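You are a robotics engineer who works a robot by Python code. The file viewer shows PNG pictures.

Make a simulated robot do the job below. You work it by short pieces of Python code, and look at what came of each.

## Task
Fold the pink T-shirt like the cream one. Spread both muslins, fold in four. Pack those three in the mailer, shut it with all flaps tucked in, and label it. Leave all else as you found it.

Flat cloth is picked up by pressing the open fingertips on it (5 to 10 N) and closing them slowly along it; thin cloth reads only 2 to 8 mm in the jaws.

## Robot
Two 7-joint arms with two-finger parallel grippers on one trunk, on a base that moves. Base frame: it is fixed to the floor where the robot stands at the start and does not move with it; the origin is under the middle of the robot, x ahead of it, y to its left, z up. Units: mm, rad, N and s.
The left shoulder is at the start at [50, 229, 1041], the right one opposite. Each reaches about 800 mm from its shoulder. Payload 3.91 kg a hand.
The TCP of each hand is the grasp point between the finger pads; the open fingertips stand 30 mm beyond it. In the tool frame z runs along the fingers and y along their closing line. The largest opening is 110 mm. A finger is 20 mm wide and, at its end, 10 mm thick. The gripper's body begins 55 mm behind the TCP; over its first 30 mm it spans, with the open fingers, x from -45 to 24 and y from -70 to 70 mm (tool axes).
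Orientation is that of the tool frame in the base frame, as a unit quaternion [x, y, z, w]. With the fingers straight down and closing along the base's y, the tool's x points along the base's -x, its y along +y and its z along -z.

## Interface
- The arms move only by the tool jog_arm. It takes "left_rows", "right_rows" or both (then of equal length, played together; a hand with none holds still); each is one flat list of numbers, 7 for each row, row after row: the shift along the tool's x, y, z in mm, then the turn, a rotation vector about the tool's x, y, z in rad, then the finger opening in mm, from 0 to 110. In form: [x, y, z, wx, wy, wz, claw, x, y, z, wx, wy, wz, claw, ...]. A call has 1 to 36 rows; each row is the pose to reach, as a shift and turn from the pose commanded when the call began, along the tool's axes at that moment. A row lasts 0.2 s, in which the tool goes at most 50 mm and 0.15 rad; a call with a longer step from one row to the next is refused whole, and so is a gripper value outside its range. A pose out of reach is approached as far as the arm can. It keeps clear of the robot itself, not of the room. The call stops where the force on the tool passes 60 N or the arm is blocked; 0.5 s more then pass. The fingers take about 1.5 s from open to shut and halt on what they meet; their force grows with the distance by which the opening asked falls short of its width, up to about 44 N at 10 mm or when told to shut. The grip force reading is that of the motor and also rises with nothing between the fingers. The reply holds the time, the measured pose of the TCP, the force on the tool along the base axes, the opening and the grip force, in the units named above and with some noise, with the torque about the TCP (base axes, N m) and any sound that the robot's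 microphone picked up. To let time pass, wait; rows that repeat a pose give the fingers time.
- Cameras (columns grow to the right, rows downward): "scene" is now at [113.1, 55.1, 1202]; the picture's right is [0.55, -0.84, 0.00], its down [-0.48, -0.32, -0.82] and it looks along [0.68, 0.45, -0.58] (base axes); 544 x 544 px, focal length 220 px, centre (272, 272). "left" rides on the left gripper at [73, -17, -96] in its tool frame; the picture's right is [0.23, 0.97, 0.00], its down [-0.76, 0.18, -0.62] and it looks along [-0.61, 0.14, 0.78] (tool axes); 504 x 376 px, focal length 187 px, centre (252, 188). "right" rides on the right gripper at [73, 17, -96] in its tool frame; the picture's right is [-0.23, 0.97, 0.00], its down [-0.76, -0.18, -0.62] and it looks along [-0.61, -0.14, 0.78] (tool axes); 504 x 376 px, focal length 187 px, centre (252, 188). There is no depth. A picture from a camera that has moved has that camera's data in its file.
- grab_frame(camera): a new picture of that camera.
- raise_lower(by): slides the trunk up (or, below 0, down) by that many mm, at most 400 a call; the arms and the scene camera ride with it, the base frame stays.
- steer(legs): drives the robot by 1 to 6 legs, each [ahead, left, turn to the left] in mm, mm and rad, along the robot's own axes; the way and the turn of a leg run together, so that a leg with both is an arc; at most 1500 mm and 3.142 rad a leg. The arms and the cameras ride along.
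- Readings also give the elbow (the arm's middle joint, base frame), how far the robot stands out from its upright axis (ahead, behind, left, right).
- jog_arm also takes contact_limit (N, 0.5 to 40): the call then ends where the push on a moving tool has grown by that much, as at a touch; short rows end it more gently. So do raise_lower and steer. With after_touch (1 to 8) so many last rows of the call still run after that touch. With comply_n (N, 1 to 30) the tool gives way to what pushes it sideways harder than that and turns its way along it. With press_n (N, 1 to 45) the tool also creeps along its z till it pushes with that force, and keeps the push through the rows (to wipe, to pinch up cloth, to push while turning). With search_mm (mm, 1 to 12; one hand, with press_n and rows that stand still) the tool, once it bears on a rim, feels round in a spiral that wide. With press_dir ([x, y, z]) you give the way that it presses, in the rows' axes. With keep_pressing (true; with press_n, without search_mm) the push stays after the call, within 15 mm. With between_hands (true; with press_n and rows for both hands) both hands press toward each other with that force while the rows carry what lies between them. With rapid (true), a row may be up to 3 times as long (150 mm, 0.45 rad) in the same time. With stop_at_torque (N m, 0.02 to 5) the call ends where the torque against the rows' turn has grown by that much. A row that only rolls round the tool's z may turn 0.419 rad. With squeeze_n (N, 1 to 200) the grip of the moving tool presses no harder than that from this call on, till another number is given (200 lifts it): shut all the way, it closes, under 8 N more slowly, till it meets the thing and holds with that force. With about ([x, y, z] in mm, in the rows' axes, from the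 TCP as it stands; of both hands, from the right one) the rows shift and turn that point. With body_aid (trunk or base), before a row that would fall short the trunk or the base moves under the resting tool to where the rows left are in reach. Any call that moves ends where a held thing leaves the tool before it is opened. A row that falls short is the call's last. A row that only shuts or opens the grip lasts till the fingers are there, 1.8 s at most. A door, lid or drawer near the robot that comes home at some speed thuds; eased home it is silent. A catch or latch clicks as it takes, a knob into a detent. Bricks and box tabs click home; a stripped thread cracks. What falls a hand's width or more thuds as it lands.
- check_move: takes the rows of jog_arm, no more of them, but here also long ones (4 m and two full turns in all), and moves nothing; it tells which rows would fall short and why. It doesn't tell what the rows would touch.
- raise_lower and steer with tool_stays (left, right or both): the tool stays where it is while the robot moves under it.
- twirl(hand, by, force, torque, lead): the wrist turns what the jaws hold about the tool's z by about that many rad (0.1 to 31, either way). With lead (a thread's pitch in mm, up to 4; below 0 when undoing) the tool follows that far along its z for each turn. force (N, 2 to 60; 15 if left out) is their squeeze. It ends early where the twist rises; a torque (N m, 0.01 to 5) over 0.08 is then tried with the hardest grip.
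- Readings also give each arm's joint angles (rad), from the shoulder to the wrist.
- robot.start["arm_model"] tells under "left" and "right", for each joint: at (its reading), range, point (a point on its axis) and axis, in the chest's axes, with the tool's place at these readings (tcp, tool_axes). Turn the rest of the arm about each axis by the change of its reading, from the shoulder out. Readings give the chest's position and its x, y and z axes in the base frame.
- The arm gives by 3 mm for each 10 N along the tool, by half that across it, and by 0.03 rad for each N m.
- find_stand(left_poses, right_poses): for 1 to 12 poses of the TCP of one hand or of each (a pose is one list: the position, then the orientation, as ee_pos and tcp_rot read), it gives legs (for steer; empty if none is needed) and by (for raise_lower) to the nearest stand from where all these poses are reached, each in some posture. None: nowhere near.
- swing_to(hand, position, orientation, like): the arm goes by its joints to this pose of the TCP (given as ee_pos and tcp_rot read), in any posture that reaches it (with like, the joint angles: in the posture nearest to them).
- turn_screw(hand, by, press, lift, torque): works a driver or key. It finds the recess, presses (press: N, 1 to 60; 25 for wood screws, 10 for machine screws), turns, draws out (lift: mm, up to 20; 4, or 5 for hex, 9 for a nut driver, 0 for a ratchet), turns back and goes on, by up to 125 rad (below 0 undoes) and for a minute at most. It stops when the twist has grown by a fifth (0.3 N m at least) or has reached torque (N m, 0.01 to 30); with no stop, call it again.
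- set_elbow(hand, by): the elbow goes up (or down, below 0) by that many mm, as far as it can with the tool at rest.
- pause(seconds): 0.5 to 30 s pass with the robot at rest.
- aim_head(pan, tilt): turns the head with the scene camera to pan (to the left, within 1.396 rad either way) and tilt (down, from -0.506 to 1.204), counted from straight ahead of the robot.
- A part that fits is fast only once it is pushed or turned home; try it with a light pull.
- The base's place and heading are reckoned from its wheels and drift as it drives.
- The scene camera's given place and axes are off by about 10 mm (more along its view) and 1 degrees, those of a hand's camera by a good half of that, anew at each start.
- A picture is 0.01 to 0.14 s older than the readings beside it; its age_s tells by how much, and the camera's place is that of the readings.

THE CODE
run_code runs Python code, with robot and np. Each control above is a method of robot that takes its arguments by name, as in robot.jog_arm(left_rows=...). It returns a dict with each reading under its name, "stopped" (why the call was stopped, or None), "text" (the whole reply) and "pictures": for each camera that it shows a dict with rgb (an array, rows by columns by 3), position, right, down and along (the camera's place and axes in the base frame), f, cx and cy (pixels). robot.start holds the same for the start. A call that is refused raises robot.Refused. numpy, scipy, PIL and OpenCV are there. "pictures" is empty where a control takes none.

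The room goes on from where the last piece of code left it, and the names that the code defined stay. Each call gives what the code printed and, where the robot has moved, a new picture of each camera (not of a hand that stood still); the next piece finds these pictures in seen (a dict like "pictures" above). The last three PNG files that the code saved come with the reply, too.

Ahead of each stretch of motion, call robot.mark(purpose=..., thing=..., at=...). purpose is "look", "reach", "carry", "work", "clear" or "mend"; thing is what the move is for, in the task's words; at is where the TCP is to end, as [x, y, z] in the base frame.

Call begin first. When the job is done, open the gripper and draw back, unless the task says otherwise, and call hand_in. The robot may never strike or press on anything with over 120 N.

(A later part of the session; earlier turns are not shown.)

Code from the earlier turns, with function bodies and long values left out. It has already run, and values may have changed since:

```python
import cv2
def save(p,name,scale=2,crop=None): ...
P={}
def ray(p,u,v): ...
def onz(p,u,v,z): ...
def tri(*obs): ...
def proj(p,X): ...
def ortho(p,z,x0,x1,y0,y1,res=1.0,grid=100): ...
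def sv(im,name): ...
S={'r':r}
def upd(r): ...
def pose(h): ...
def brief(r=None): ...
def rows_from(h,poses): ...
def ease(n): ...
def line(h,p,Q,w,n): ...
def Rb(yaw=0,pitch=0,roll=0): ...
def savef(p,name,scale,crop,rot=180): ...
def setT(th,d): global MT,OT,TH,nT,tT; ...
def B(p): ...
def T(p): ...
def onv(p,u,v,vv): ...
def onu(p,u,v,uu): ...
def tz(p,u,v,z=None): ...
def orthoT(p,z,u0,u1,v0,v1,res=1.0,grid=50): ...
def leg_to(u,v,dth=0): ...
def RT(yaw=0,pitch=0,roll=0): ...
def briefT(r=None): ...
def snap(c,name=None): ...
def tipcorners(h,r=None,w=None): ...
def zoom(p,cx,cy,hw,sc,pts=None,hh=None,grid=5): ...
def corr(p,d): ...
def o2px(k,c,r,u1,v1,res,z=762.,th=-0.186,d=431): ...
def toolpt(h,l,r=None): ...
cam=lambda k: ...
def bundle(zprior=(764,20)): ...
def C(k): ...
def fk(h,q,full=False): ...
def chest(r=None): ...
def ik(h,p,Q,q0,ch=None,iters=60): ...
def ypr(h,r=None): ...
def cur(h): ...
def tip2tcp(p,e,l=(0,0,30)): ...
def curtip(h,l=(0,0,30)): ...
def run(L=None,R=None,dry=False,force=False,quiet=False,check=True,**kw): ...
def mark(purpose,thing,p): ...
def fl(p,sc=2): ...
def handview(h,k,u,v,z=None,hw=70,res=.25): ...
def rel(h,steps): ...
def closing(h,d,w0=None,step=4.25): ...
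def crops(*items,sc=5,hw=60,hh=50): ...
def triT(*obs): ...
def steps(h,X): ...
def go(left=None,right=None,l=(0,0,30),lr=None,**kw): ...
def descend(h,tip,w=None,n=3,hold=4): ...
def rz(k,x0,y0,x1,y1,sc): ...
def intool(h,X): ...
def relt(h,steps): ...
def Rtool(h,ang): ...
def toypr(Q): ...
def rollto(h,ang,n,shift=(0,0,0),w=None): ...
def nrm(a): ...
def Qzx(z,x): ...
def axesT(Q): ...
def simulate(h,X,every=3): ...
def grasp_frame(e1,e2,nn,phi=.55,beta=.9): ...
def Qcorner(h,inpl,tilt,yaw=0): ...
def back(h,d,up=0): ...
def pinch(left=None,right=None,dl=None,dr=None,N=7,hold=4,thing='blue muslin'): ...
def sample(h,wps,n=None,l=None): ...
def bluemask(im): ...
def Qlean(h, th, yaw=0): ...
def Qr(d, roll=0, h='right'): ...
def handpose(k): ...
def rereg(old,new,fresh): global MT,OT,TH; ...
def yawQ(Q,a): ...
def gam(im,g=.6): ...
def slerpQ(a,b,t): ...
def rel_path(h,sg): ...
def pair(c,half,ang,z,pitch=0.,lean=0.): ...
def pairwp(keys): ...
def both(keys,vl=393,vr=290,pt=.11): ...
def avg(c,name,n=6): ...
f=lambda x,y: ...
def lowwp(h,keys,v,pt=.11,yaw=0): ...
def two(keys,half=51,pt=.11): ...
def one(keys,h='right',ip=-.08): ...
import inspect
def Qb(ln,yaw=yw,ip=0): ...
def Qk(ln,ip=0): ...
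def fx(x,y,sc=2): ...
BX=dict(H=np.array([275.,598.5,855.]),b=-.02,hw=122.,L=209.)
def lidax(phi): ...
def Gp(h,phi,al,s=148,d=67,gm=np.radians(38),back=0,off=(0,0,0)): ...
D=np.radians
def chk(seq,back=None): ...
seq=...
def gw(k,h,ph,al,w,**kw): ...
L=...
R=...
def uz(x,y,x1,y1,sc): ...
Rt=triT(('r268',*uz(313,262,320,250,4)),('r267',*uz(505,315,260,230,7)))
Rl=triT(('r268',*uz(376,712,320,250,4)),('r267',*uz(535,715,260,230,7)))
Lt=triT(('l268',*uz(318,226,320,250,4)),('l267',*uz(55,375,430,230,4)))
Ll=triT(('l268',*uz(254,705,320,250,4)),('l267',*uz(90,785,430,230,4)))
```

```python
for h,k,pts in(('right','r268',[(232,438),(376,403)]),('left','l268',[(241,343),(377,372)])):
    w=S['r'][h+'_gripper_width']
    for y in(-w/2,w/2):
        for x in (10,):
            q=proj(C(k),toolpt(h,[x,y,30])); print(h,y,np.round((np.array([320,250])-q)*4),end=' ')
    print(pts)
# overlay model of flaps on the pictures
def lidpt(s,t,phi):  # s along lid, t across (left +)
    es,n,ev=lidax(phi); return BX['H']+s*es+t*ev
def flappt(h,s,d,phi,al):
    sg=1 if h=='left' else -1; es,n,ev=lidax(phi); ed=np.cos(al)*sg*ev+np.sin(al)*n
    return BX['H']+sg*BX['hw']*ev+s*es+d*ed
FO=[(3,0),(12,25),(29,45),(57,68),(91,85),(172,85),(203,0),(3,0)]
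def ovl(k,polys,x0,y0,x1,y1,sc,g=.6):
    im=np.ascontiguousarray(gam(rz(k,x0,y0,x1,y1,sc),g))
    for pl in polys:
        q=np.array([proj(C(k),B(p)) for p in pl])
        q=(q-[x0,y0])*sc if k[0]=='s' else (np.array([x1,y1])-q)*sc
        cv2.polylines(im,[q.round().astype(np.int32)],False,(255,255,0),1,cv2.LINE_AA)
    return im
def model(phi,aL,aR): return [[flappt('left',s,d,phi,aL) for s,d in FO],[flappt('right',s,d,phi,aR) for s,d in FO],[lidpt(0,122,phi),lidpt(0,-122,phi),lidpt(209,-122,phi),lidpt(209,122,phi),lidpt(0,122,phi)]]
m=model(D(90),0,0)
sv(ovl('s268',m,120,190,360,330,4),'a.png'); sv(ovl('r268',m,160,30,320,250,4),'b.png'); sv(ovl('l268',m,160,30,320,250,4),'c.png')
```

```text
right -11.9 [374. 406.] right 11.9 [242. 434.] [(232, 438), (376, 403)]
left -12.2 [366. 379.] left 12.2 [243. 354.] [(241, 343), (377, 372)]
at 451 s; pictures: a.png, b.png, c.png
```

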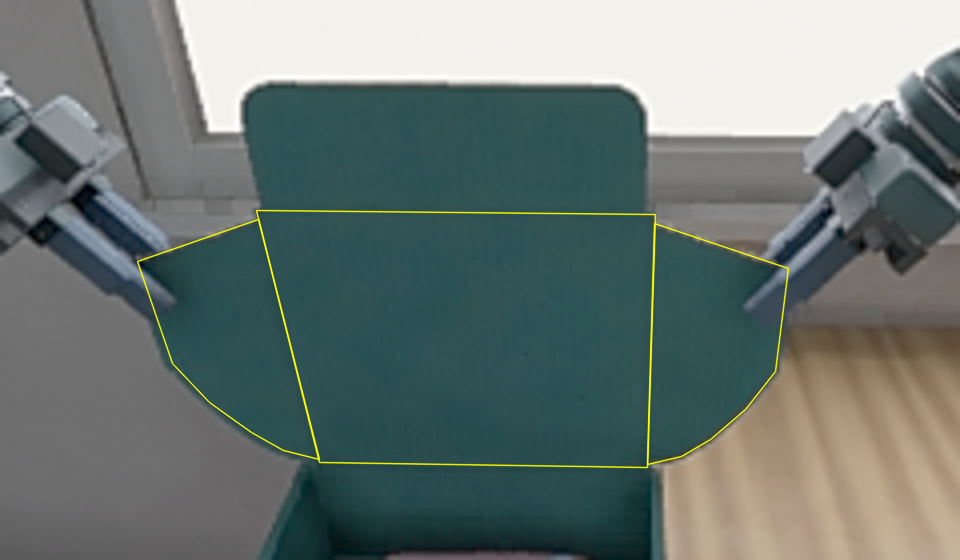

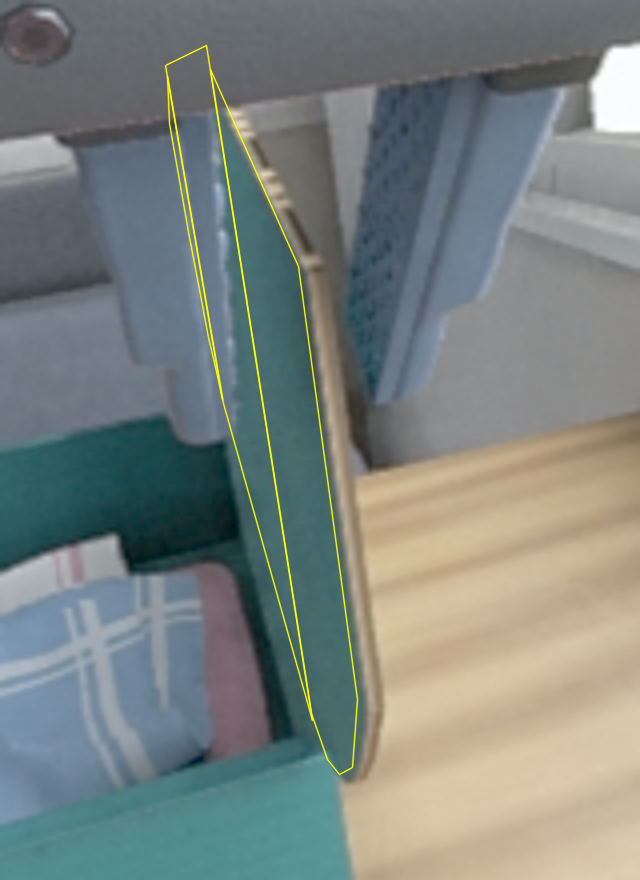

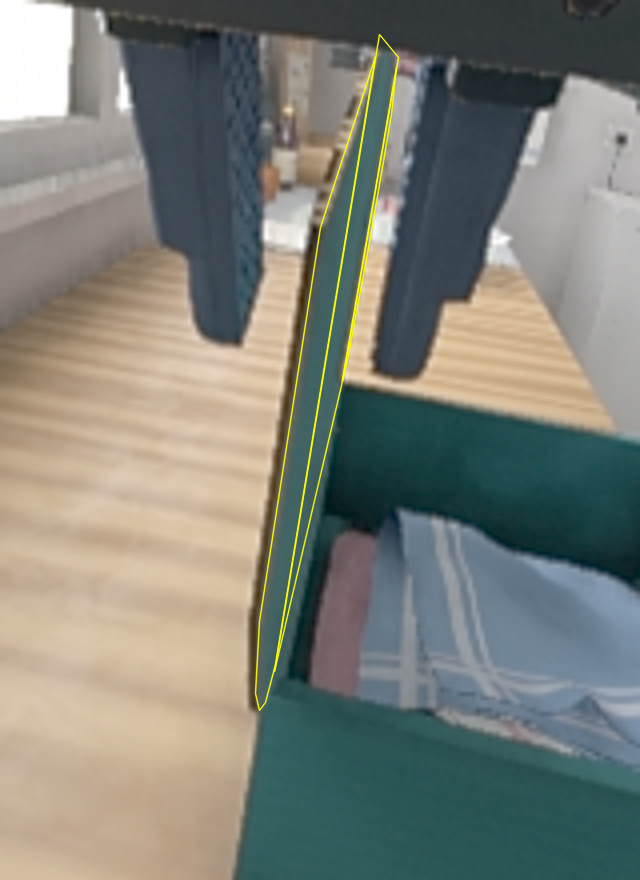

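```python
def fingers(h):
    w=S['r'][h+'_gripper_width']; out=[]
    for sg in(-1,1):
        y=sg*w/2
        out.append([T(toolpt(h,p)) for p in ([10,y,-45],[10,y,30],[-10,y,30],[-10,y,-45])])
        y=sg*(w/2+10)
        out.append([T(toolpt(h,p)) for p in ([10,y,8],[10,y,30],[-10,y,30],[-10,y,8])])
    return out
BX.update(H=np.array([278.,598.,855.]),b=-.015)
avg('scene','s268',12)
m=model(D(90),0,0)+fingers('left')+fingers('right')
sv(np.hstack([ovl('s268',m,135,230,200,310,8),ovl('s268',m,275,230,340,310,8)]),'a.png')
sv(np.hstack([ovl('s268',[],135,230,200,310,8),ovl('s268',[],275,230,340,310,8)]),'b.png')
```

```text
at 451 s; pictures: a.png, b.png
```

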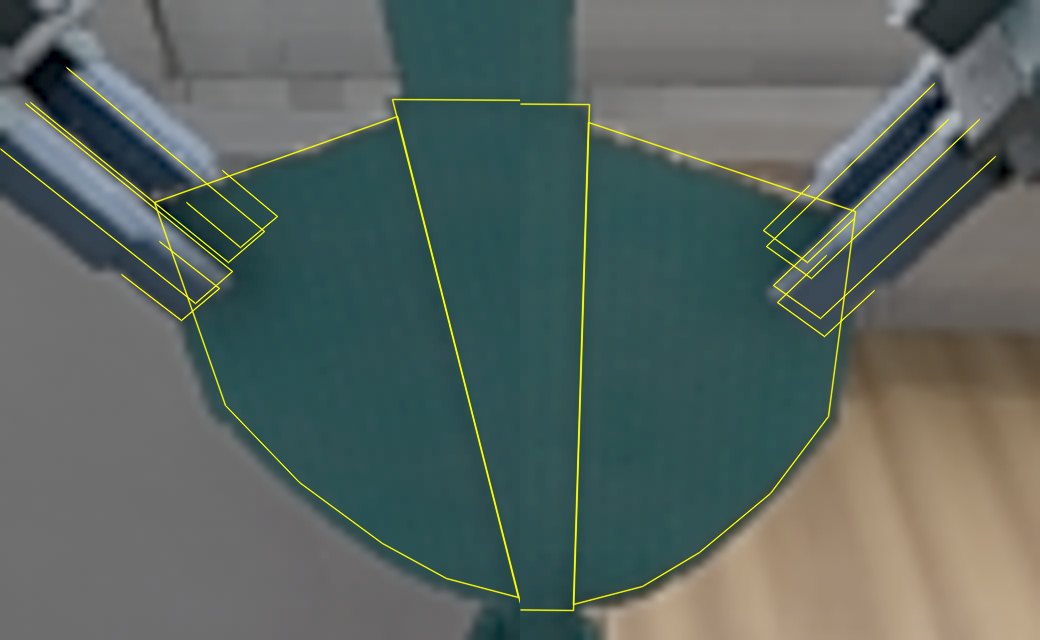

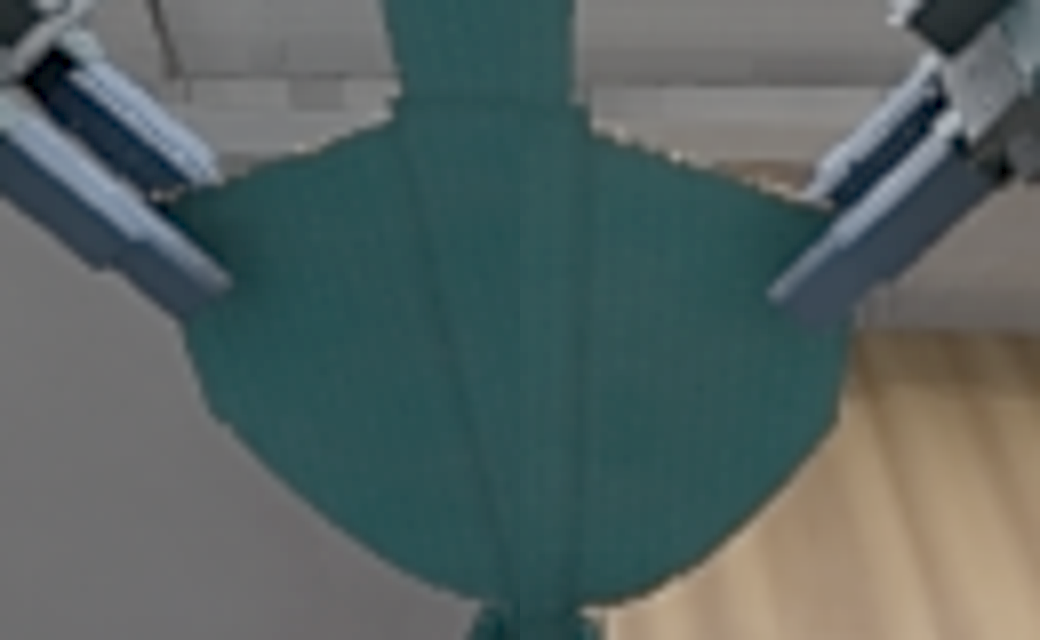

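```python
BX.update(H=np.array([278.,598.,856.]),b=-.015,hw=123.)
GS=dict(s=147,d=66)
def ft():
    for h in('left','right'):
        F=np.array(S['r'][h+'_ft_force'])@MT; M=np.array(S['r'][h+'_ft_torque'])@MT
        print(h,'F',(F-F0[h]).round(1),'M',(M-M0[h]).round(3),'w',S['r'][h+'_gripper_width'],'g',S['r'][h+'_grip_force'])
def tare():
    global F0,M0
    F0={h:np.array(S['r'][h+'_ft_force'])@MT for h in('left','right')}; M0={h:np.array(S['r'][h+'_ft_torque'])@MT for h in('left','right')}
tare()
r=go([gw(1,'left',90,0,12,**GS),gw(2,'left',90,0,0,**GS)],[gw(1,'right',90,0,12,**GS),gw(2,'right',90,0,0,**GS)],squeeze_n=12)
ft()
def arc(h,seq,w=0,**kw):
    out=[]
    for ph,al in seq:
        p,Q=Gp(h,D(ph),D(al),**{**GS,**kw}); out.append((B(p)-Q.apply([0,0,30]),Q,w))
    return out
if r and max(r['left_gripper_width'],r['right_gripper_width'])<6:
    mark('work','mailer side flaps',Gp('right',D(90),D(96),back=30)[0])
    seq=[(90,a) for a in (3,9,15,21,27,33,39,45)]
    r=run(arc('left',seq),arc('right',seq)); ft()
avg('scene','s269',4); avg('right','r269',2); avg('left','l269',2)
m=model(D(90),D(45),D(45))
sv(ovl('s269',m,120,190,360,410,4),'a.png'); sv(np.hstack([ovl('l269',m,160,30,320,250,3),ovl('r269',m,160,30,320,250,3)]),'b.png')
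```

```text
t 452.1 stopped: None | base [-331.  506.] 0.001 chest z 1140.4
  left [ 280.7  805.  1026.4] ypr [-1.581  0.663 -0.004] F [-1.2 -0.2  0.4] w 2.8 g 8.9 elb [ -11.  888. 1119.] q [ 1.45  0.57 -0.93  0.6   1.71 -1.79 -1.48]
  right [ 275.2  390.6 1027.4] ypr [ 1.564  0.666 -0.005] F [-0.6  0.3  0.1] w 2.6 g 17.4 elb [   5.  167. 1095.] q [ 1.37  0.42 -0.98  0.99  1.71 -1.55 -1.03]
  >> stops so far: 1
left F [ 0.1 -0.3  0.6] M [-0.045 -0.03   0.09 ] w 2.8 g 8.9
right F [-0.   0.7  0.2] M [0.001 0.041 0.04 ] w 2.6 g 17.4
t 454.2 stopped: None | base [-331.  506.] 0.001 chest z 1140.2
  left [ 220.6  781.5 1026.5] ypr [-0.801  0.663 -0.004] F [-1.1  0.4  0.4] w 2.8 g 8.6 elb [-116.  993. 1083.] q [ 1.16  1.03 -0.9   1.66  1.56 -1.26 -0.27]
  right [ 215.1  415.8 1027.8] ypr [ 0.777  0.668 -0.004] F [-0.9  0.1  1.7] w 2.6 g 17.1 elb [ -33.  102. 1077.] q [ 1.28  0.65 -1.07  1.77  1.24 -1.27  0.24]
  >> stops so far: 1
left F [0.2 0.2 0.6] M [ 0.007  0.114 -0.14 ] w 2.8 g 8.6
right F [-0.4  0.5  1.8] M [ 0.189 -0.215  0.18 ] w 2.6 g 17.1
at 454 s; pictures: scene, right, left, a.png, b.png
```

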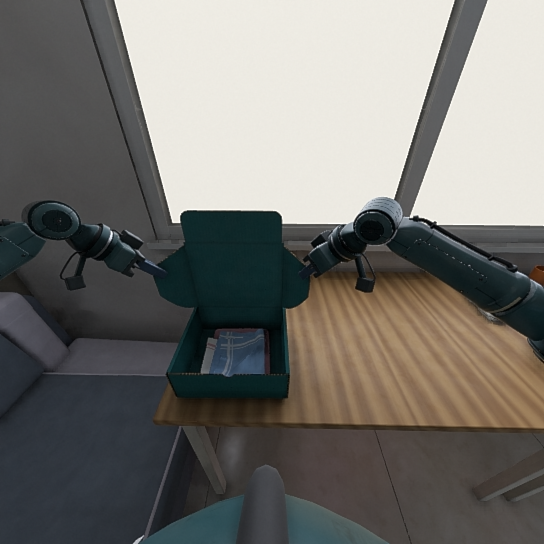

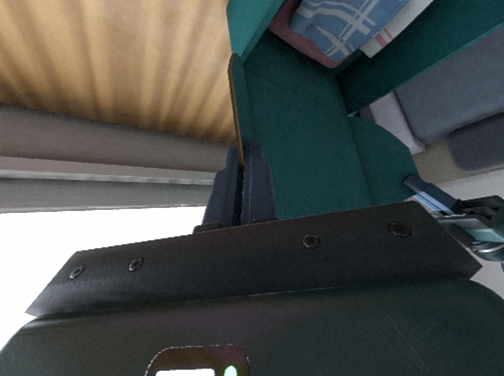

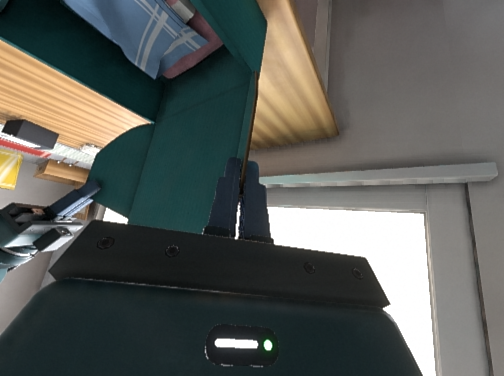

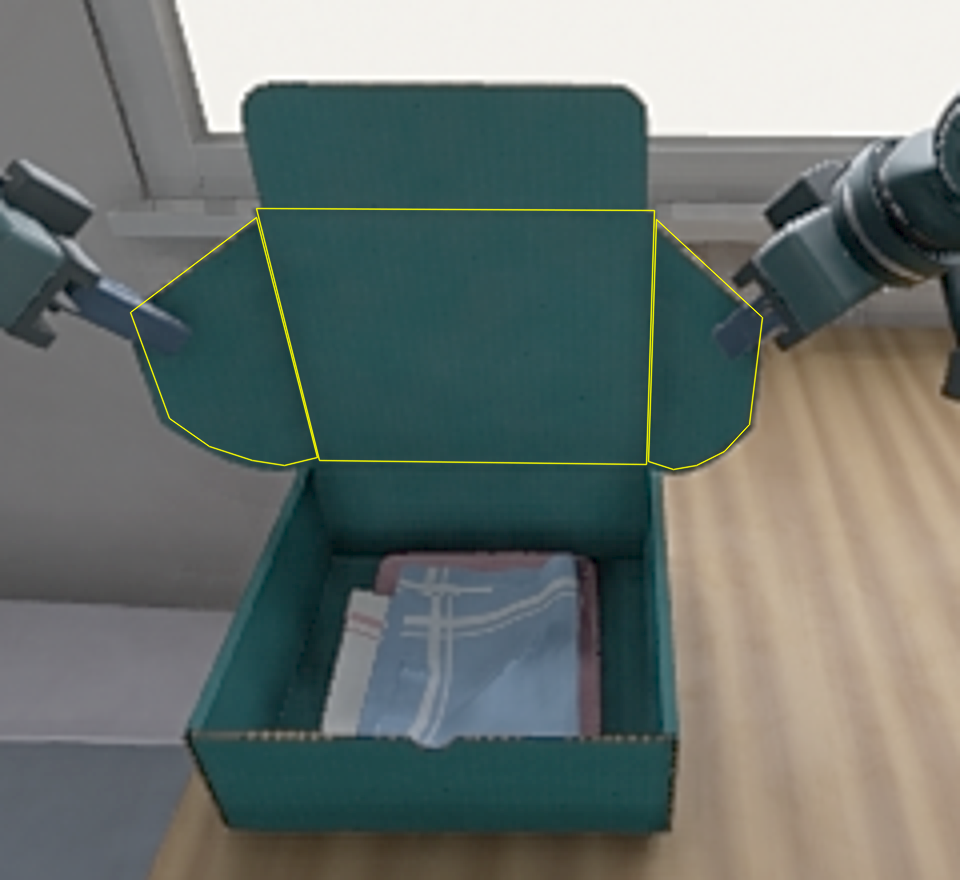

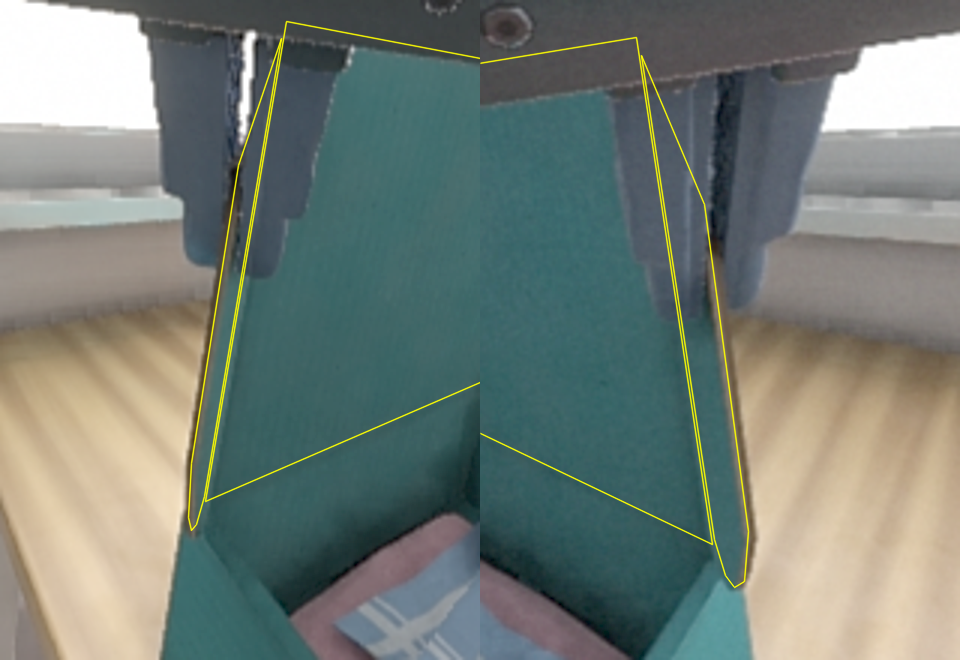

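```python
seq=[(90,a) for a in (49,56,63,70,77,84,90,95)]+[(88,98),(84,98),(78,98),(72,98),(66,98),(62,98)]
r=run(arc('left',seq),arc('right',seq)); ft()
avg('scene','s270',4); avg('right','r270',2); avg('left','l270',2)
m=model(D(62),D(98),D(98))
sv(ovl('s270',m,120,190,360,410,4),'a.png'); sv(np.hstack([ovl('l270',m,140,0,340,250,3),ovl('r270',m,140,0,340,250,3)]),'b.png')
```

```text
t 457.4 stopped: None | base [-331.  506.] 0.001 chest z 1140.2
  left [127.  711.3 966.4] ypr [ 0.244  1.153 -0.142] F [-0.4 -1.1  1.8] w 2.9 g 8.9 elb [-130.  984. 1031.] q [ 0.91  0.99 -1.29  2.4  -0.02 -1.48  1.52]
  right [122.3 489.9 968.6] ypr [-0.304  1.152  0.182] F [-0.1  1.1  5.3] w 2.6 g 17.5 elb [   6.  213. 1042.] q [ 1.25  0.27 -1.63  2.09  0.08 -1.91  1.77]
  >> stops so far: 1
left F [ 0.9 -1.2  2. ] M [ 0.224  0.293 -0.04 ] w 2.9 g 8.9
right F [0.4 1.5 5.4] M [ 0.065 -0.211  0.36 ] w 2.6 g 17.5
at 457 s; pictures: scene, right, left, a.png, b.png
```

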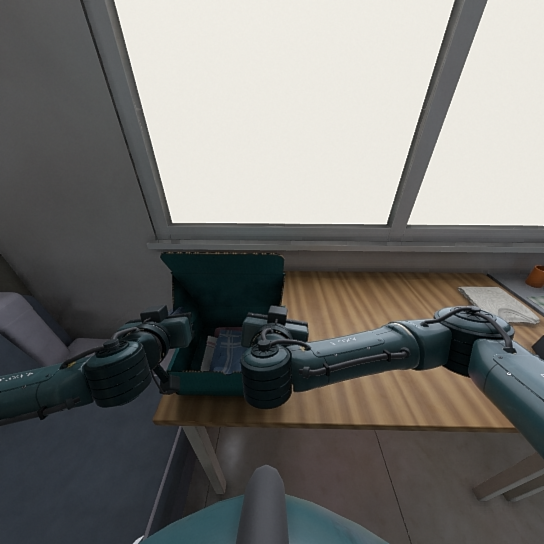

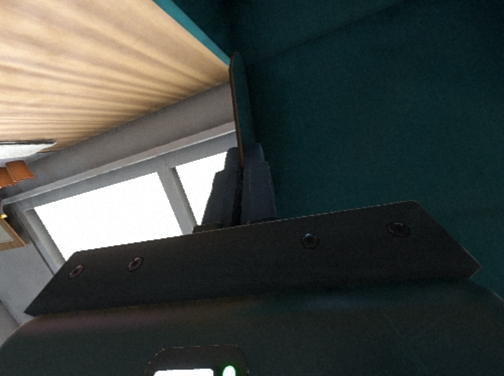

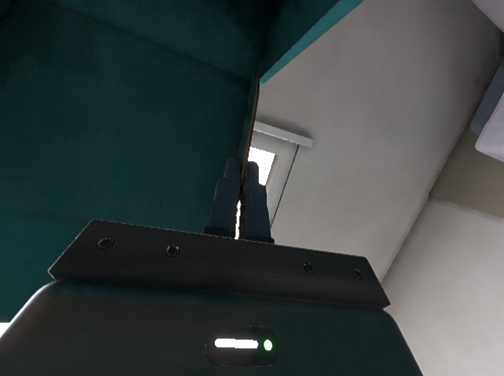

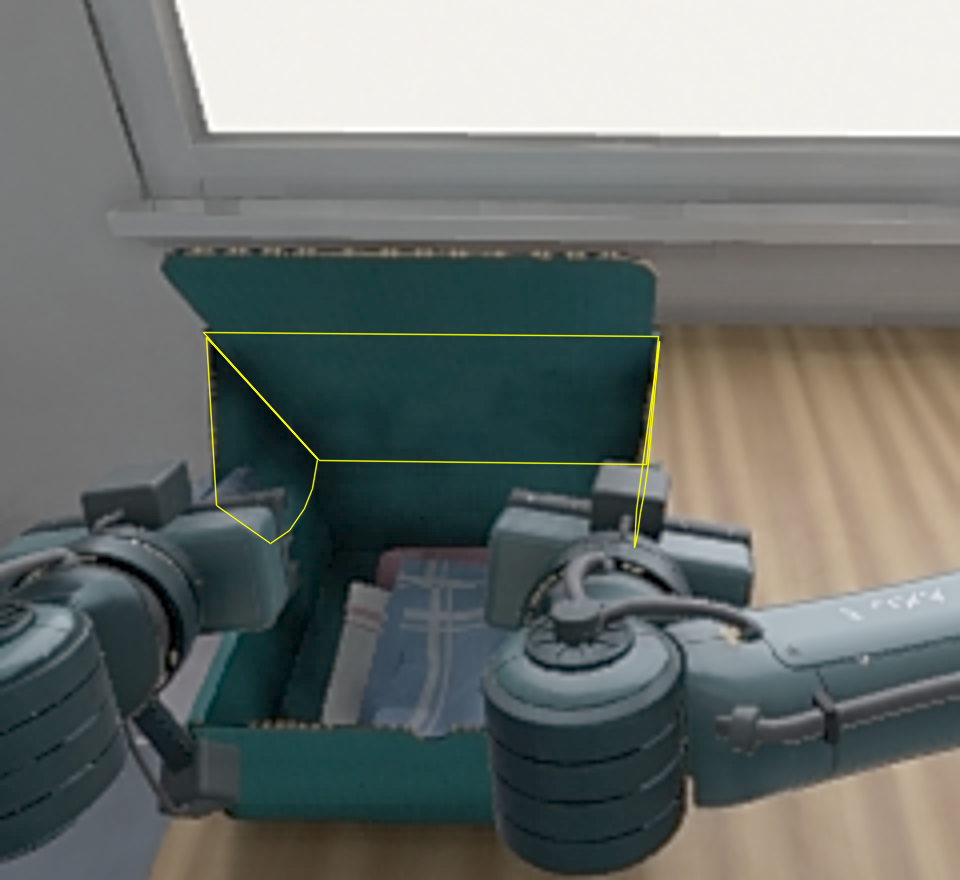

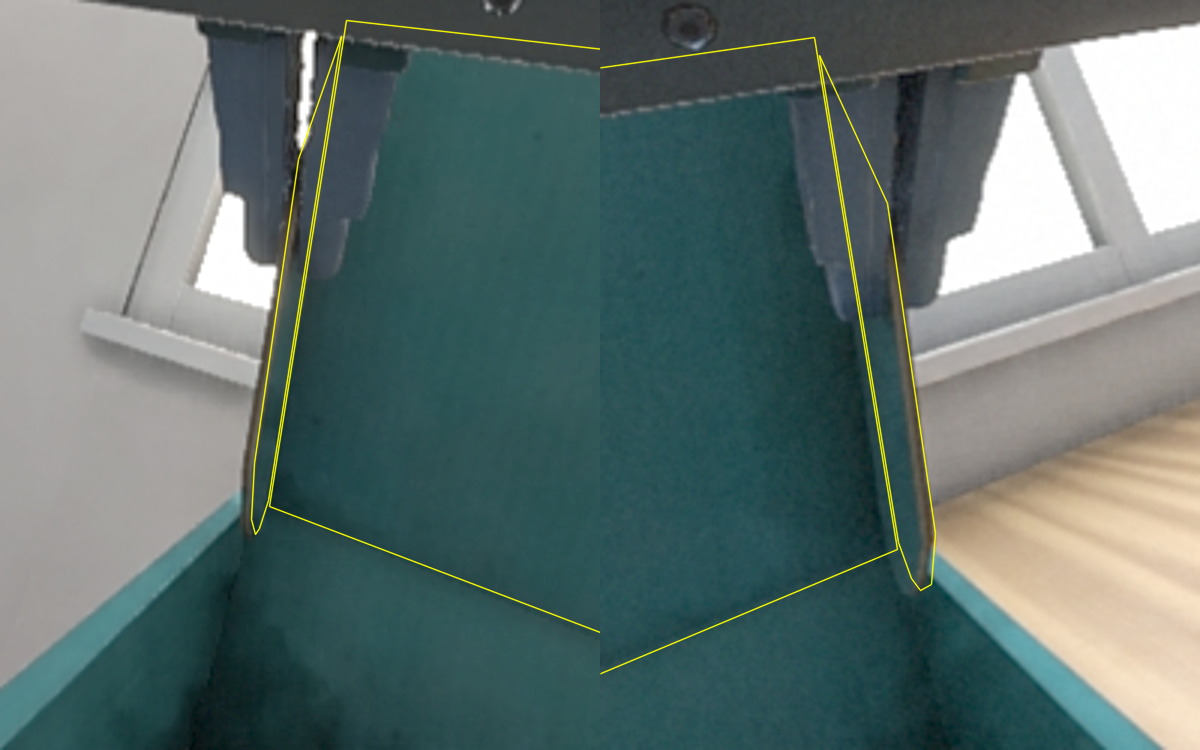

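```python
mark('work','mailer lid',Gp('right',D(37),D(94),back=30)[0])
seq=[(59,98),(54,98),(49,97),(44,96),(40,95),(37,94)]
r=run(arc('left',seq),arc('right',seq)); ft()
avg('scene','s271',4); avg('right','r271',4); avg('left','l271',4)
m=model(D(37),D(94),D(94))
sv(ovl('s271',m,120,240,360,440,4),'a.png'); sv(ovl('l271',m,0,0,504,376,2),'b.png'); sv(ovl('r271',m,0,0,504,376,2),'c.png')
```

```text
t 459.0 stopped: None | base [-331.  506.] 0.001 chest z 1140.0
  left [ 92.8 717.9 892.1] ypr [ 1.838  1.514 -1.81 ] F [ 0.6 -0.8  2.6] w 3.1 g 9.8 elb [-178.  985.  987.] q [ 0.58  1.   -1.51  2.2  -0.98 -1.36  1.91]
  right [ 88.  483.4 891.8] ypr [-1.917  1.52   1.869] F [-1.4  0.   6. ] w 2.8 g 18.4 elb [-21. 218. 982.] q [ 1.06  0.25 -2.01  1.95 -0.6  -1.95  1.91]
  >> stops so far: 1
left F [ 1.8 -0.9  2.8] M [0.264 0.393 0.14 ] w 3.1 g 9.8
right F [-0.9  0.4  6.1] M [ 0.097 -0.409  0.49 ] w 2.8 g 18.4
at 459 s; pictures: scene, right, left, a.png, b.png, c.png
```

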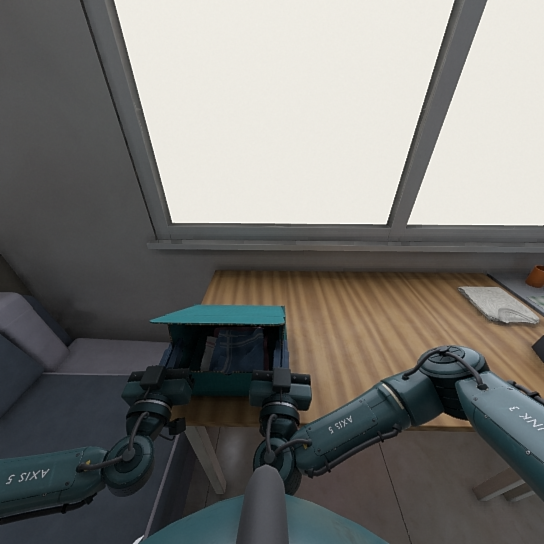

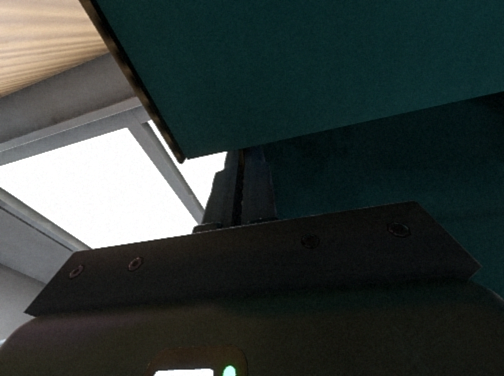

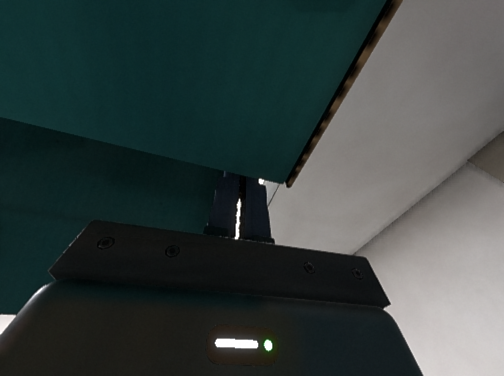

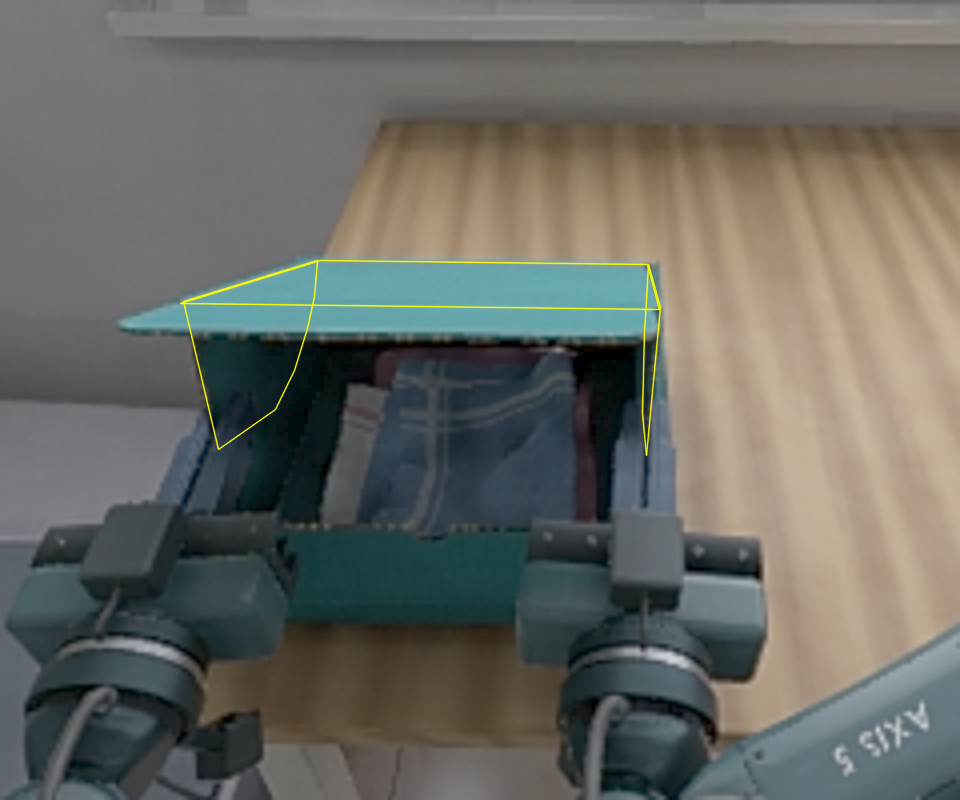

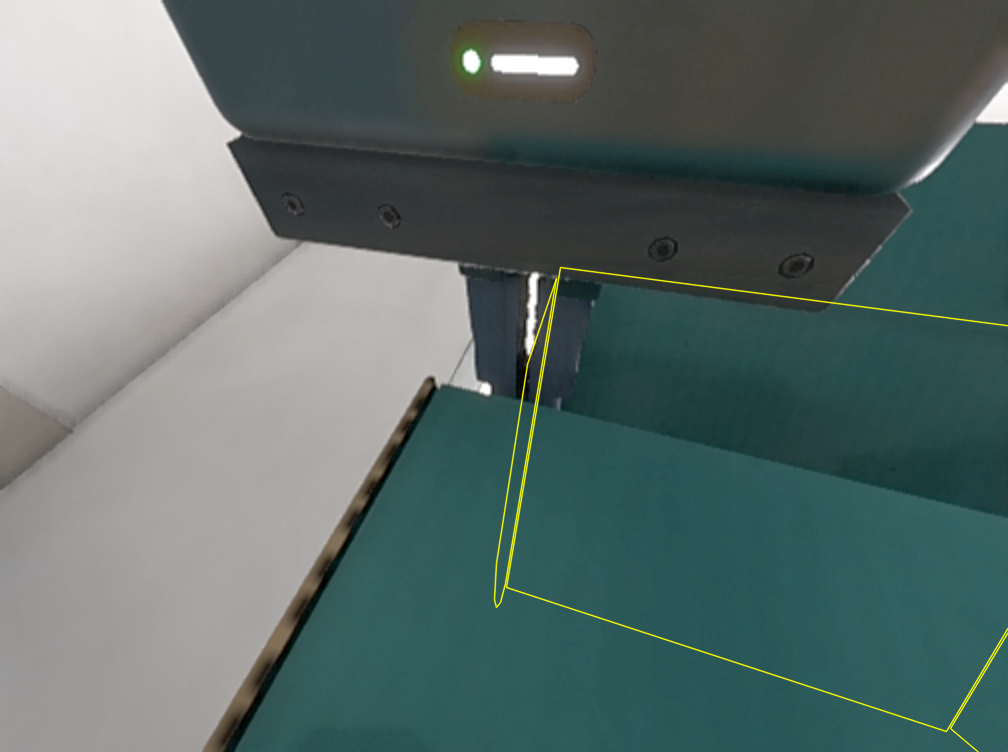

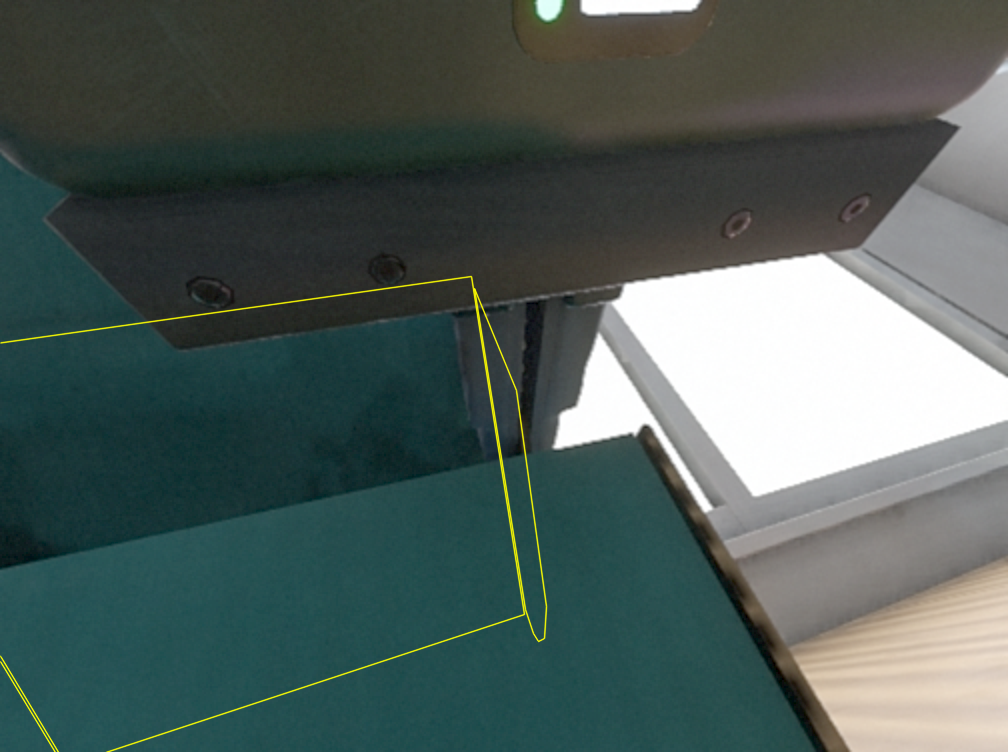

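```python
for z in (854,857,860):
    print(z,'L',tz(C('l271'),*fx(432,379),z).round(1),tz(C('l271'),*fx(1000,515),z).round(1),'R',tz(C('r271'),*fx(646,428),z).round(1),tz(C('r271'),*fx(10,568),z).round(1))
print('L corner',triT(('l271',*fx(432,379)),('s270',120+192/4,190+727/4)))
# scene: shift of the front wall
for k,a,b in(('s269',(120+433/4,190+746/4),(120+433/4,190+829/4)),('s271',(120+428/4,240+537/4),(120+433/4,240+623/4))):
    print(k,tz(C(k),*a,846).round(1),tz(C(k),*b,759).round(1))
print('hinge R',tz(C('s271'),120+659/4,240+264/4,857).round(1),tz(C('s269'),120+660/4,190+468/4,857).round(1))
def tuckpt(l,t,phi,psi):
    es,n,ev=lidax(phi); return BX['H']+BX['L']*es+l*(np.cos(psi)*es+np.sin(psi)*n)+t*ev
for l in (72,76,80,84):
    for psi in (0,4,8):
        print(l,psi,((proj(C('s271'),B(tuckpt(l,0,D(37),D(psi))))-[120,240])*4).round(1),((proj(C('s268'),B(tuckpt(l,0,D(90),D(psi))))-[120,190])*4).round(1),((proj(C('s270'),B(tuckpt(l,0,D(62),D(psi))))-[120,190])*4).round(1))
sv(gam(rz('s271',140,290,320,410,6),.7),'a.png')
```

```text
854 L [ 58.4 730.3 854. ] [ 61.3 627.3 854. ] R [ 55.8 472.6 854. ] [ 52.9 564.3 854. ]
857 L [ 62.6 732.4 857. ] [ 65.8 622.4 857. ] R [ 62.  468.6 857. ] [ 58.7 570.2 857. ]
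860 L [ 66.9 734.5 860. ] [ 70.3 617.6 860. ] R [ 68.2 464.5 860. ] [ 64.6 576.1 860. ]
L corner (array([ 65.6, 732.3, 858.4]), [1.4, 1.4])
s269 [ 62.7 600.4 846. ] [ 60.9 610.  759. ]
s271 [ 67.9 604.1 846. ] [ 64.4 610.6 759. ]
hinge R [274.6 466.9 857. ] [270.5 466.3 857. ]
72 0 [379.3 332.4] [441.6  94.3] [400.  262.6]
72 4 [379.2 344.3] [440.1  97.7] [398.8 272.1]
72 8 [379.3 355.9] [438.6 101.8] [397.7 282.1]
76 0 [376.7 334.2] [440.8  87.3] [398.1 258. ]
76 4 [376.6 346.8] [439.2  90.9] [396.8 268.1]
76 8 [376.7 359.2] [437.7  95.2] [395.6 278.7]
80 0 [374.1 336. ] [440.1  80.3] [396.2 253.3]
80 4 [373.9 349.5] [438.3  84.1] [394.7 264. ]
80 8 [374.1 362.6] [436.7  88.5] [393.4 275.3]
84 0 [371.4 337.9] [439.3  73.3] [394.2 248.5]
84 4 [371.2 352.1] [437.5  77.1] [392.6 259.8]
84 8 [371.4 366.1] [435.7  81.8] [391.3 271.7]
at 459 s; pictures: a.png
```

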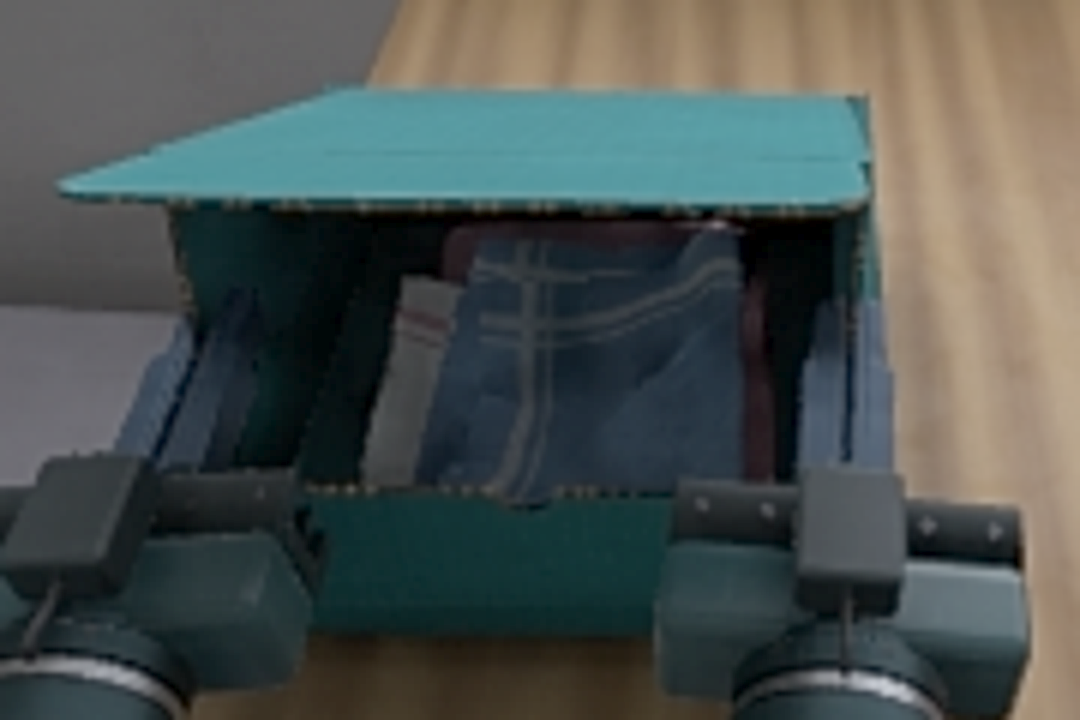

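```python
BX.update(H=np.array([281.,599.,856.]),b=-.012)
def Vp(phi,psi,th,w,l=50,v=572,extra=0):
    """hand pose (tip centre) with the near fingertip on the tuck flap's outer face"""
    phi,psi,th=D(phi),D(psi),D(th)
    K=np.array([BX['H'][0]-BX['L']*np.cos(phi),BX['H'][2]+BX['L']*np.sin(phi)])
    f=np.array([-np.cos(phi-psi),np.sin(phi-psi)]); m=np.array([np.sin(phi-psi),np.cos(phi-psi)])
    c=np.array([np.cos(th),np.sin(th)]); a=np.array([-np.sin(th),np.cos(th)])
    dl=1.5+extra-min(0,(-10*c)@m,(-19*c+22*a)@m)
    I=K+l*f+dl*m; Ff=I+w*c
    gap=(Ff-K)@np.array([np.sin(phi),np.cos(phi)])-1.5
    mid=I+w/2*c
    return np.array([mid[0],v,mid[1]]),Qcorner('right',0,th,BX['b']),gap,I,Ff
for ps,th in[(0,18),(20,18),(40,18),(60,18),(75,18),(90,15),(100,12),(110,9)]:
    p,Q,g,I,Ff=Vp(37,ps,th,68); print(ps,p.round(),round(g,1),I.round(),Ff.round())
p0,Q0=curtip('right'),pose('right')[1]; z0=Q0.apply([0,0,1])@MT
pc,Qc=Vp(37,0,18,68,extra=14)[:2]
wpB=[(1,p0,Q0,14),(3,p0-30*z0+[0,-2,3],Q0,14),(4,p0-40*z0+[0,-12,8],Qzx([.98,.12,-.03],[0,-.1,-1]),14),(7,(45,440,925),Qzx([.85,.42,-.3],[0,-.5,-.85]),24),(10,(25,450,1000),Qzx([.62,.48,-.62],[0,-.77,-.64]),44),(14,(50,510,1066),Qzx([.4,.2,-.9],[0,-1,-.2]),68),(17,pc+[0,-6,14],Qc,68),(18,pc,Qc,68)]
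go(None,wpB,dry=True)
simulate('right',sample('right',wpB,l=(0,0,30)),2)
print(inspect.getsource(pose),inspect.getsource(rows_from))
```

```text
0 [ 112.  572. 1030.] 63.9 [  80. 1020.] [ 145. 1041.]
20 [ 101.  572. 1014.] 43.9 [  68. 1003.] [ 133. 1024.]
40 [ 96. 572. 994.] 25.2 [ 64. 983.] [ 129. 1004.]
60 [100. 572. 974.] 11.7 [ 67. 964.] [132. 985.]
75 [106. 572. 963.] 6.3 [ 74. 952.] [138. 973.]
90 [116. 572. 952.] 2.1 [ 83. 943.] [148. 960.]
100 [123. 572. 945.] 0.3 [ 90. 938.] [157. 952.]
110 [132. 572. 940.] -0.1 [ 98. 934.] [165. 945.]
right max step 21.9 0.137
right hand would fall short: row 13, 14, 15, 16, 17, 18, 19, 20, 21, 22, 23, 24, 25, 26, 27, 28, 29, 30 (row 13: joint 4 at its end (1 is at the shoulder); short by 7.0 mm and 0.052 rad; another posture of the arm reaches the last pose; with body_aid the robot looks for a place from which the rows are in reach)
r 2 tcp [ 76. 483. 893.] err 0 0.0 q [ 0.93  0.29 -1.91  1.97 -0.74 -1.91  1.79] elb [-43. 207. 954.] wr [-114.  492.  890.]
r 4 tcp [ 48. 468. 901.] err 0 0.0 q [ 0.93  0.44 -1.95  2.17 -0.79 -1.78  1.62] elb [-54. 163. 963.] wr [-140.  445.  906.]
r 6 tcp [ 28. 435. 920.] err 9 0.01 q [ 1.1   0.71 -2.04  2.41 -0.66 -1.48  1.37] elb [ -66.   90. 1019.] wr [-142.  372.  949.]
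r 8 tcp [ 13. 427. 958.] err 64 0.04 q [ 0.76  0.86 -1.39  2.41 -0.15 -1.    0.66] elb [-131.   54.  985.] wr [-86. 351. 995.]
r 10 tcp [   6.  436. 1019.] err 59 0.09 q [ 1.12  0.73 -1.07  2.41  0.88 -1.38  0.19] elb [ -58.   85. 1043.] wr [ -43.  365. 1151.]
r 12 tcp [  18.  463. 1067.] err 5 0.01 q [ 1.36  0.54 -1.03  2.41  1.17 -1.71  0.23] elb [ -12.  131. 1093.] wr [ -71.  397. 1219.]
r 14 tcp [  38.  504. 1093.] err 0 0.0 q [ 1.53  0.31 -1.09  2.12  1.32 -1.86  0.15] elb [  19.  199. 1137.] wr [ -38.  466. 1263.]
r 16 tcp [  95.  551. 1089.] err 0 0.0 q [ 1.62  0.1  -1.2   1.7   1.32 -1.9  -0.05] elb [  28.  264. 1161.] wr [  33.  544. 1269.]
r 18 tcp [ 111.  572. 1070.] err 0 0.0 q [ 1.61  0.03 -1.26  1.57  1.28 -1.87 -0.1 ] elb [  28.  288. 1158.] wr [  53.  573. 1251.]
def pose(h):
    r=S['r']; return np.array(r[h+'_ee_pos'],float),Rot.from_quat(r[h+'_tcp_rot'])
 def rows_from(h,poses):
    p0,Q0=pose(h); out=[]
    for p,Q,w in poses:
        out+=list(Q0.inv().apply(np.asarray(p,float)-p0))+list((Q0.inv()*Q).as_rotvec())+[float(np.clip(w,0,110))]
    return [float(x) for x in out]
at 459 s; pictures: scene
```

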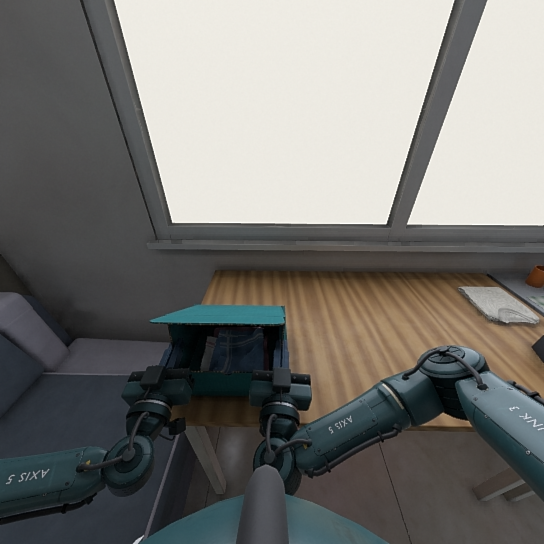

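```python
pc,Qc=Vp(37,0,18,68,extra=10)[:2]
wpB=[(1,p0,Q0,14),(3,p0-31*z0+[0,-1,3],Q0,14),(5,(84,452,900),Qzx([.96,.26,-.08],[0,-.2,-1]),14),(8,(98,432,930),Qzx([.76,.54,-.36],[0,-.55,-.85]),14),(11,(112,428,1000),Qzx([.5,.52,-.69],[0,-.8,-.6]),40),(14,(116,470,1052),Qzx([.36,.28,-.89],[0,-1,-.3]),64),(17,pc+[0,-12,10],Qc,68),(18,pc,Qc,68)]
go(None,wpB,dry=True)
simulate('right',sample('right',wpB,l=(0,0,30)),2)
# clearance of hand points from lid / flaps
def handpts(p,Q,w):
    pts=[]
    for sg in(-1,1):
        for x in(-10,10):
            for y,z in((0,30),(10,30),(19,8),(0,0),(19,-25),(0,-25),(22,-50)): pts.append([x,sg*(w/2+y),z])
    for x in(-48,-12,24):
        for y in(-70,-35,0,35,70):
            for z in(-55,-85,-115): pts.append([x,y,z])
    for x in(55,98):
        for y in(-40,0,40):
            for z in(-70,-120): pts.append([x,y,z])
    return T(p+Q.apply(np.array(pts,float)))
def boxpts(phi,psi):
    pts=[lidpt(s,t,phi) for s in np.arange(0,210,6) for t in np.arange(-123,124,6)]
    pts+=[tuckpt(l,t,phi,psi) for l in np.arange(0,80,6) for t in np.arange(-119,120,6)]
    for h in('left','right'):
        for s in np.arange(60,204,5):
            for d in np.arange(0,min(88,(203-s)*87/31)+.1,5): pts.append(flappt(h,s,d,phi,D(90)))
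    pts+=[[68,v,858] for v in np.arange(466,734,5)]+[[u,v,858] for u in np.arange(68,280,5) for v in(467,475,724,733)]
    return np.array(pts)
from scipy.spatial import cKDTree
kd=cKDTree(boxpts(D(37),0))
print([int(kd.query(handpts(*x))[0].min()) for x in sample('right',wpB,l=(0,0,30))])
```

```text
right max step 21.5 0.143
every row is in reach
r 2 tcp [ 73. 484. 893.] err 0 0.0 q [ 0.92  0.29 -1.9   1.98 -0.75 -1.91  1.78] elb [-46. 207. 951.] wr [-117.  493.  890.]
r 4 tcp [ 55. 467. 897.] err 0 0.0 q [ 0.91  0.42 -1.92  2.12 -0.81 -1.8   1.67] elb [-57. 168. 955.] wr [-135.  453.  899.]
r 6 tcp [ 59. 432. 911.] err 0 0.0 q [ 1.19  0.75 -2.08  2.35 -0.67 -1.36  1.54] elb [ -64.   79. 1041.] wr [-114.  359.  942.]
r 8 tcp [ 75. 416. 941.] err 3 0.0 q [ 1.54  0.94 -2.14  2.41 -0.29 -0.88  1.29] elb [ -87.   37. 1124.] wr [ -67.  313. 1008.]
r 10 tcp [ 91. 412. 994.] err 0 0.0 q [ 2.17  0.86 -2.38  2.37  0.47 -0.5   0.91] elb [ -98.   52. 1249.] wr [ -19.  305. 1106.]
r 12 tcp [ 100.  421. 1046.] err 0 0.0 q [ 2.52  0.6  -2.46  2.22  1.59 -0.39  0.07] elb [-117.  111. 1344.] wr [  16.  335. 1192.]
r 14 tcp [ 105.  462. 1079.] err 0 0.0 q [ 2.5   0.41 -2.26  2.01  2.   -0.72 -0.21] elb [ -99.  167. 1365.] wr [  37.  408. 1248.]
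r 16 tcp [ 108.  532. 1079.] err 0 0.0 q [ 2.45  0.07 -2.16  1.72  2.14 -0.98 -0.23] elb [ -75.  273. 1372.] wr [  48.  523. 1259.]
r 18 tcp [ 109.  572. 1067.] err 0 0.0 q [ 2.4  -0.08 -2.14  1.58  2.17 -1.04 -0.22] elb [ -67.  320. 1360.] wr [  50.  573. 1247.]
[2, 3, 8, 9, 17, 24, 29, 33, 36, 41, 37, 32, 27, 25, 20, 20, 19, 11]
at 459 s; pictures: scene
```

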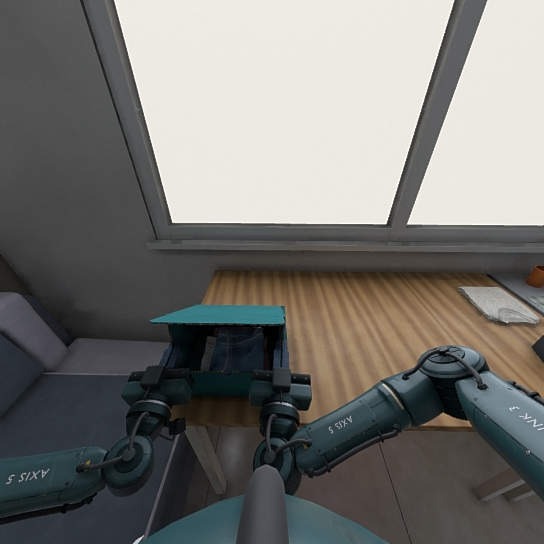

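```python
wpB=[(1,p0+[0,-2,0],Q0,20),(3,p0-34*z0+[0,-3,3],Q0,20),(5,(82,452,900),Qzx([.96,.26,-.08],[0,-.2,-1]),20),(8,(100,432,930),Qzx([.76,.54,-.36],[0,-.55,-.85]),20),(11,(114,428,1000),Qzx([.5,.52,-.69],[0,-.8,-.6]),44),(14,(116,470,1052),Qzx([.36,.28,-.89],[0,-1,-.3]),64),(17,pc+[0,-12,10],Qc,68),(18,pc,Qc,68)]
XR=sample('right',wpB,l=(0,0,30)); print(steps('right',XR))
mark('reach','mailer tuck flap',pc+[-9,0,28])
hold=lambda h,n,w=0:[(pose(h)[0],pose(h)[1],w)]*n
r=run(hold('left',len(XR)),XR,squeeze_n=35); ft()
avg('scene','s272',4); avg('right','r272',4); avg('left','l272',2)
m=model(D(37),D(92),D(90))+[[tuckpt(l,t,D(37),0) for l,t in((0,119),(79,119),(79,-119),(0,-119))]]
sv(ovl('s272',m,120,200,360,440,4),'a.png'); sv(ovl('r272',m,0,0,504,376,2),'c.png')
```

```text
1.7285309945086684
right max step 39.0 0.254
Traceback (most recent call last):
  File "code204", line 5, in <module>
    r=run(hold('left',len(XR)),XR,squeeze_n=35); ft()
  File "code15", line 37, in run
    r=upd(robot.jog_arm(**a,**kw))
          ~~~~~~~~~~~~~^^^^^^^^^^
Refused: row 4 steps farther than a row can; nothing moved
at 459 s; pictures: scene
```

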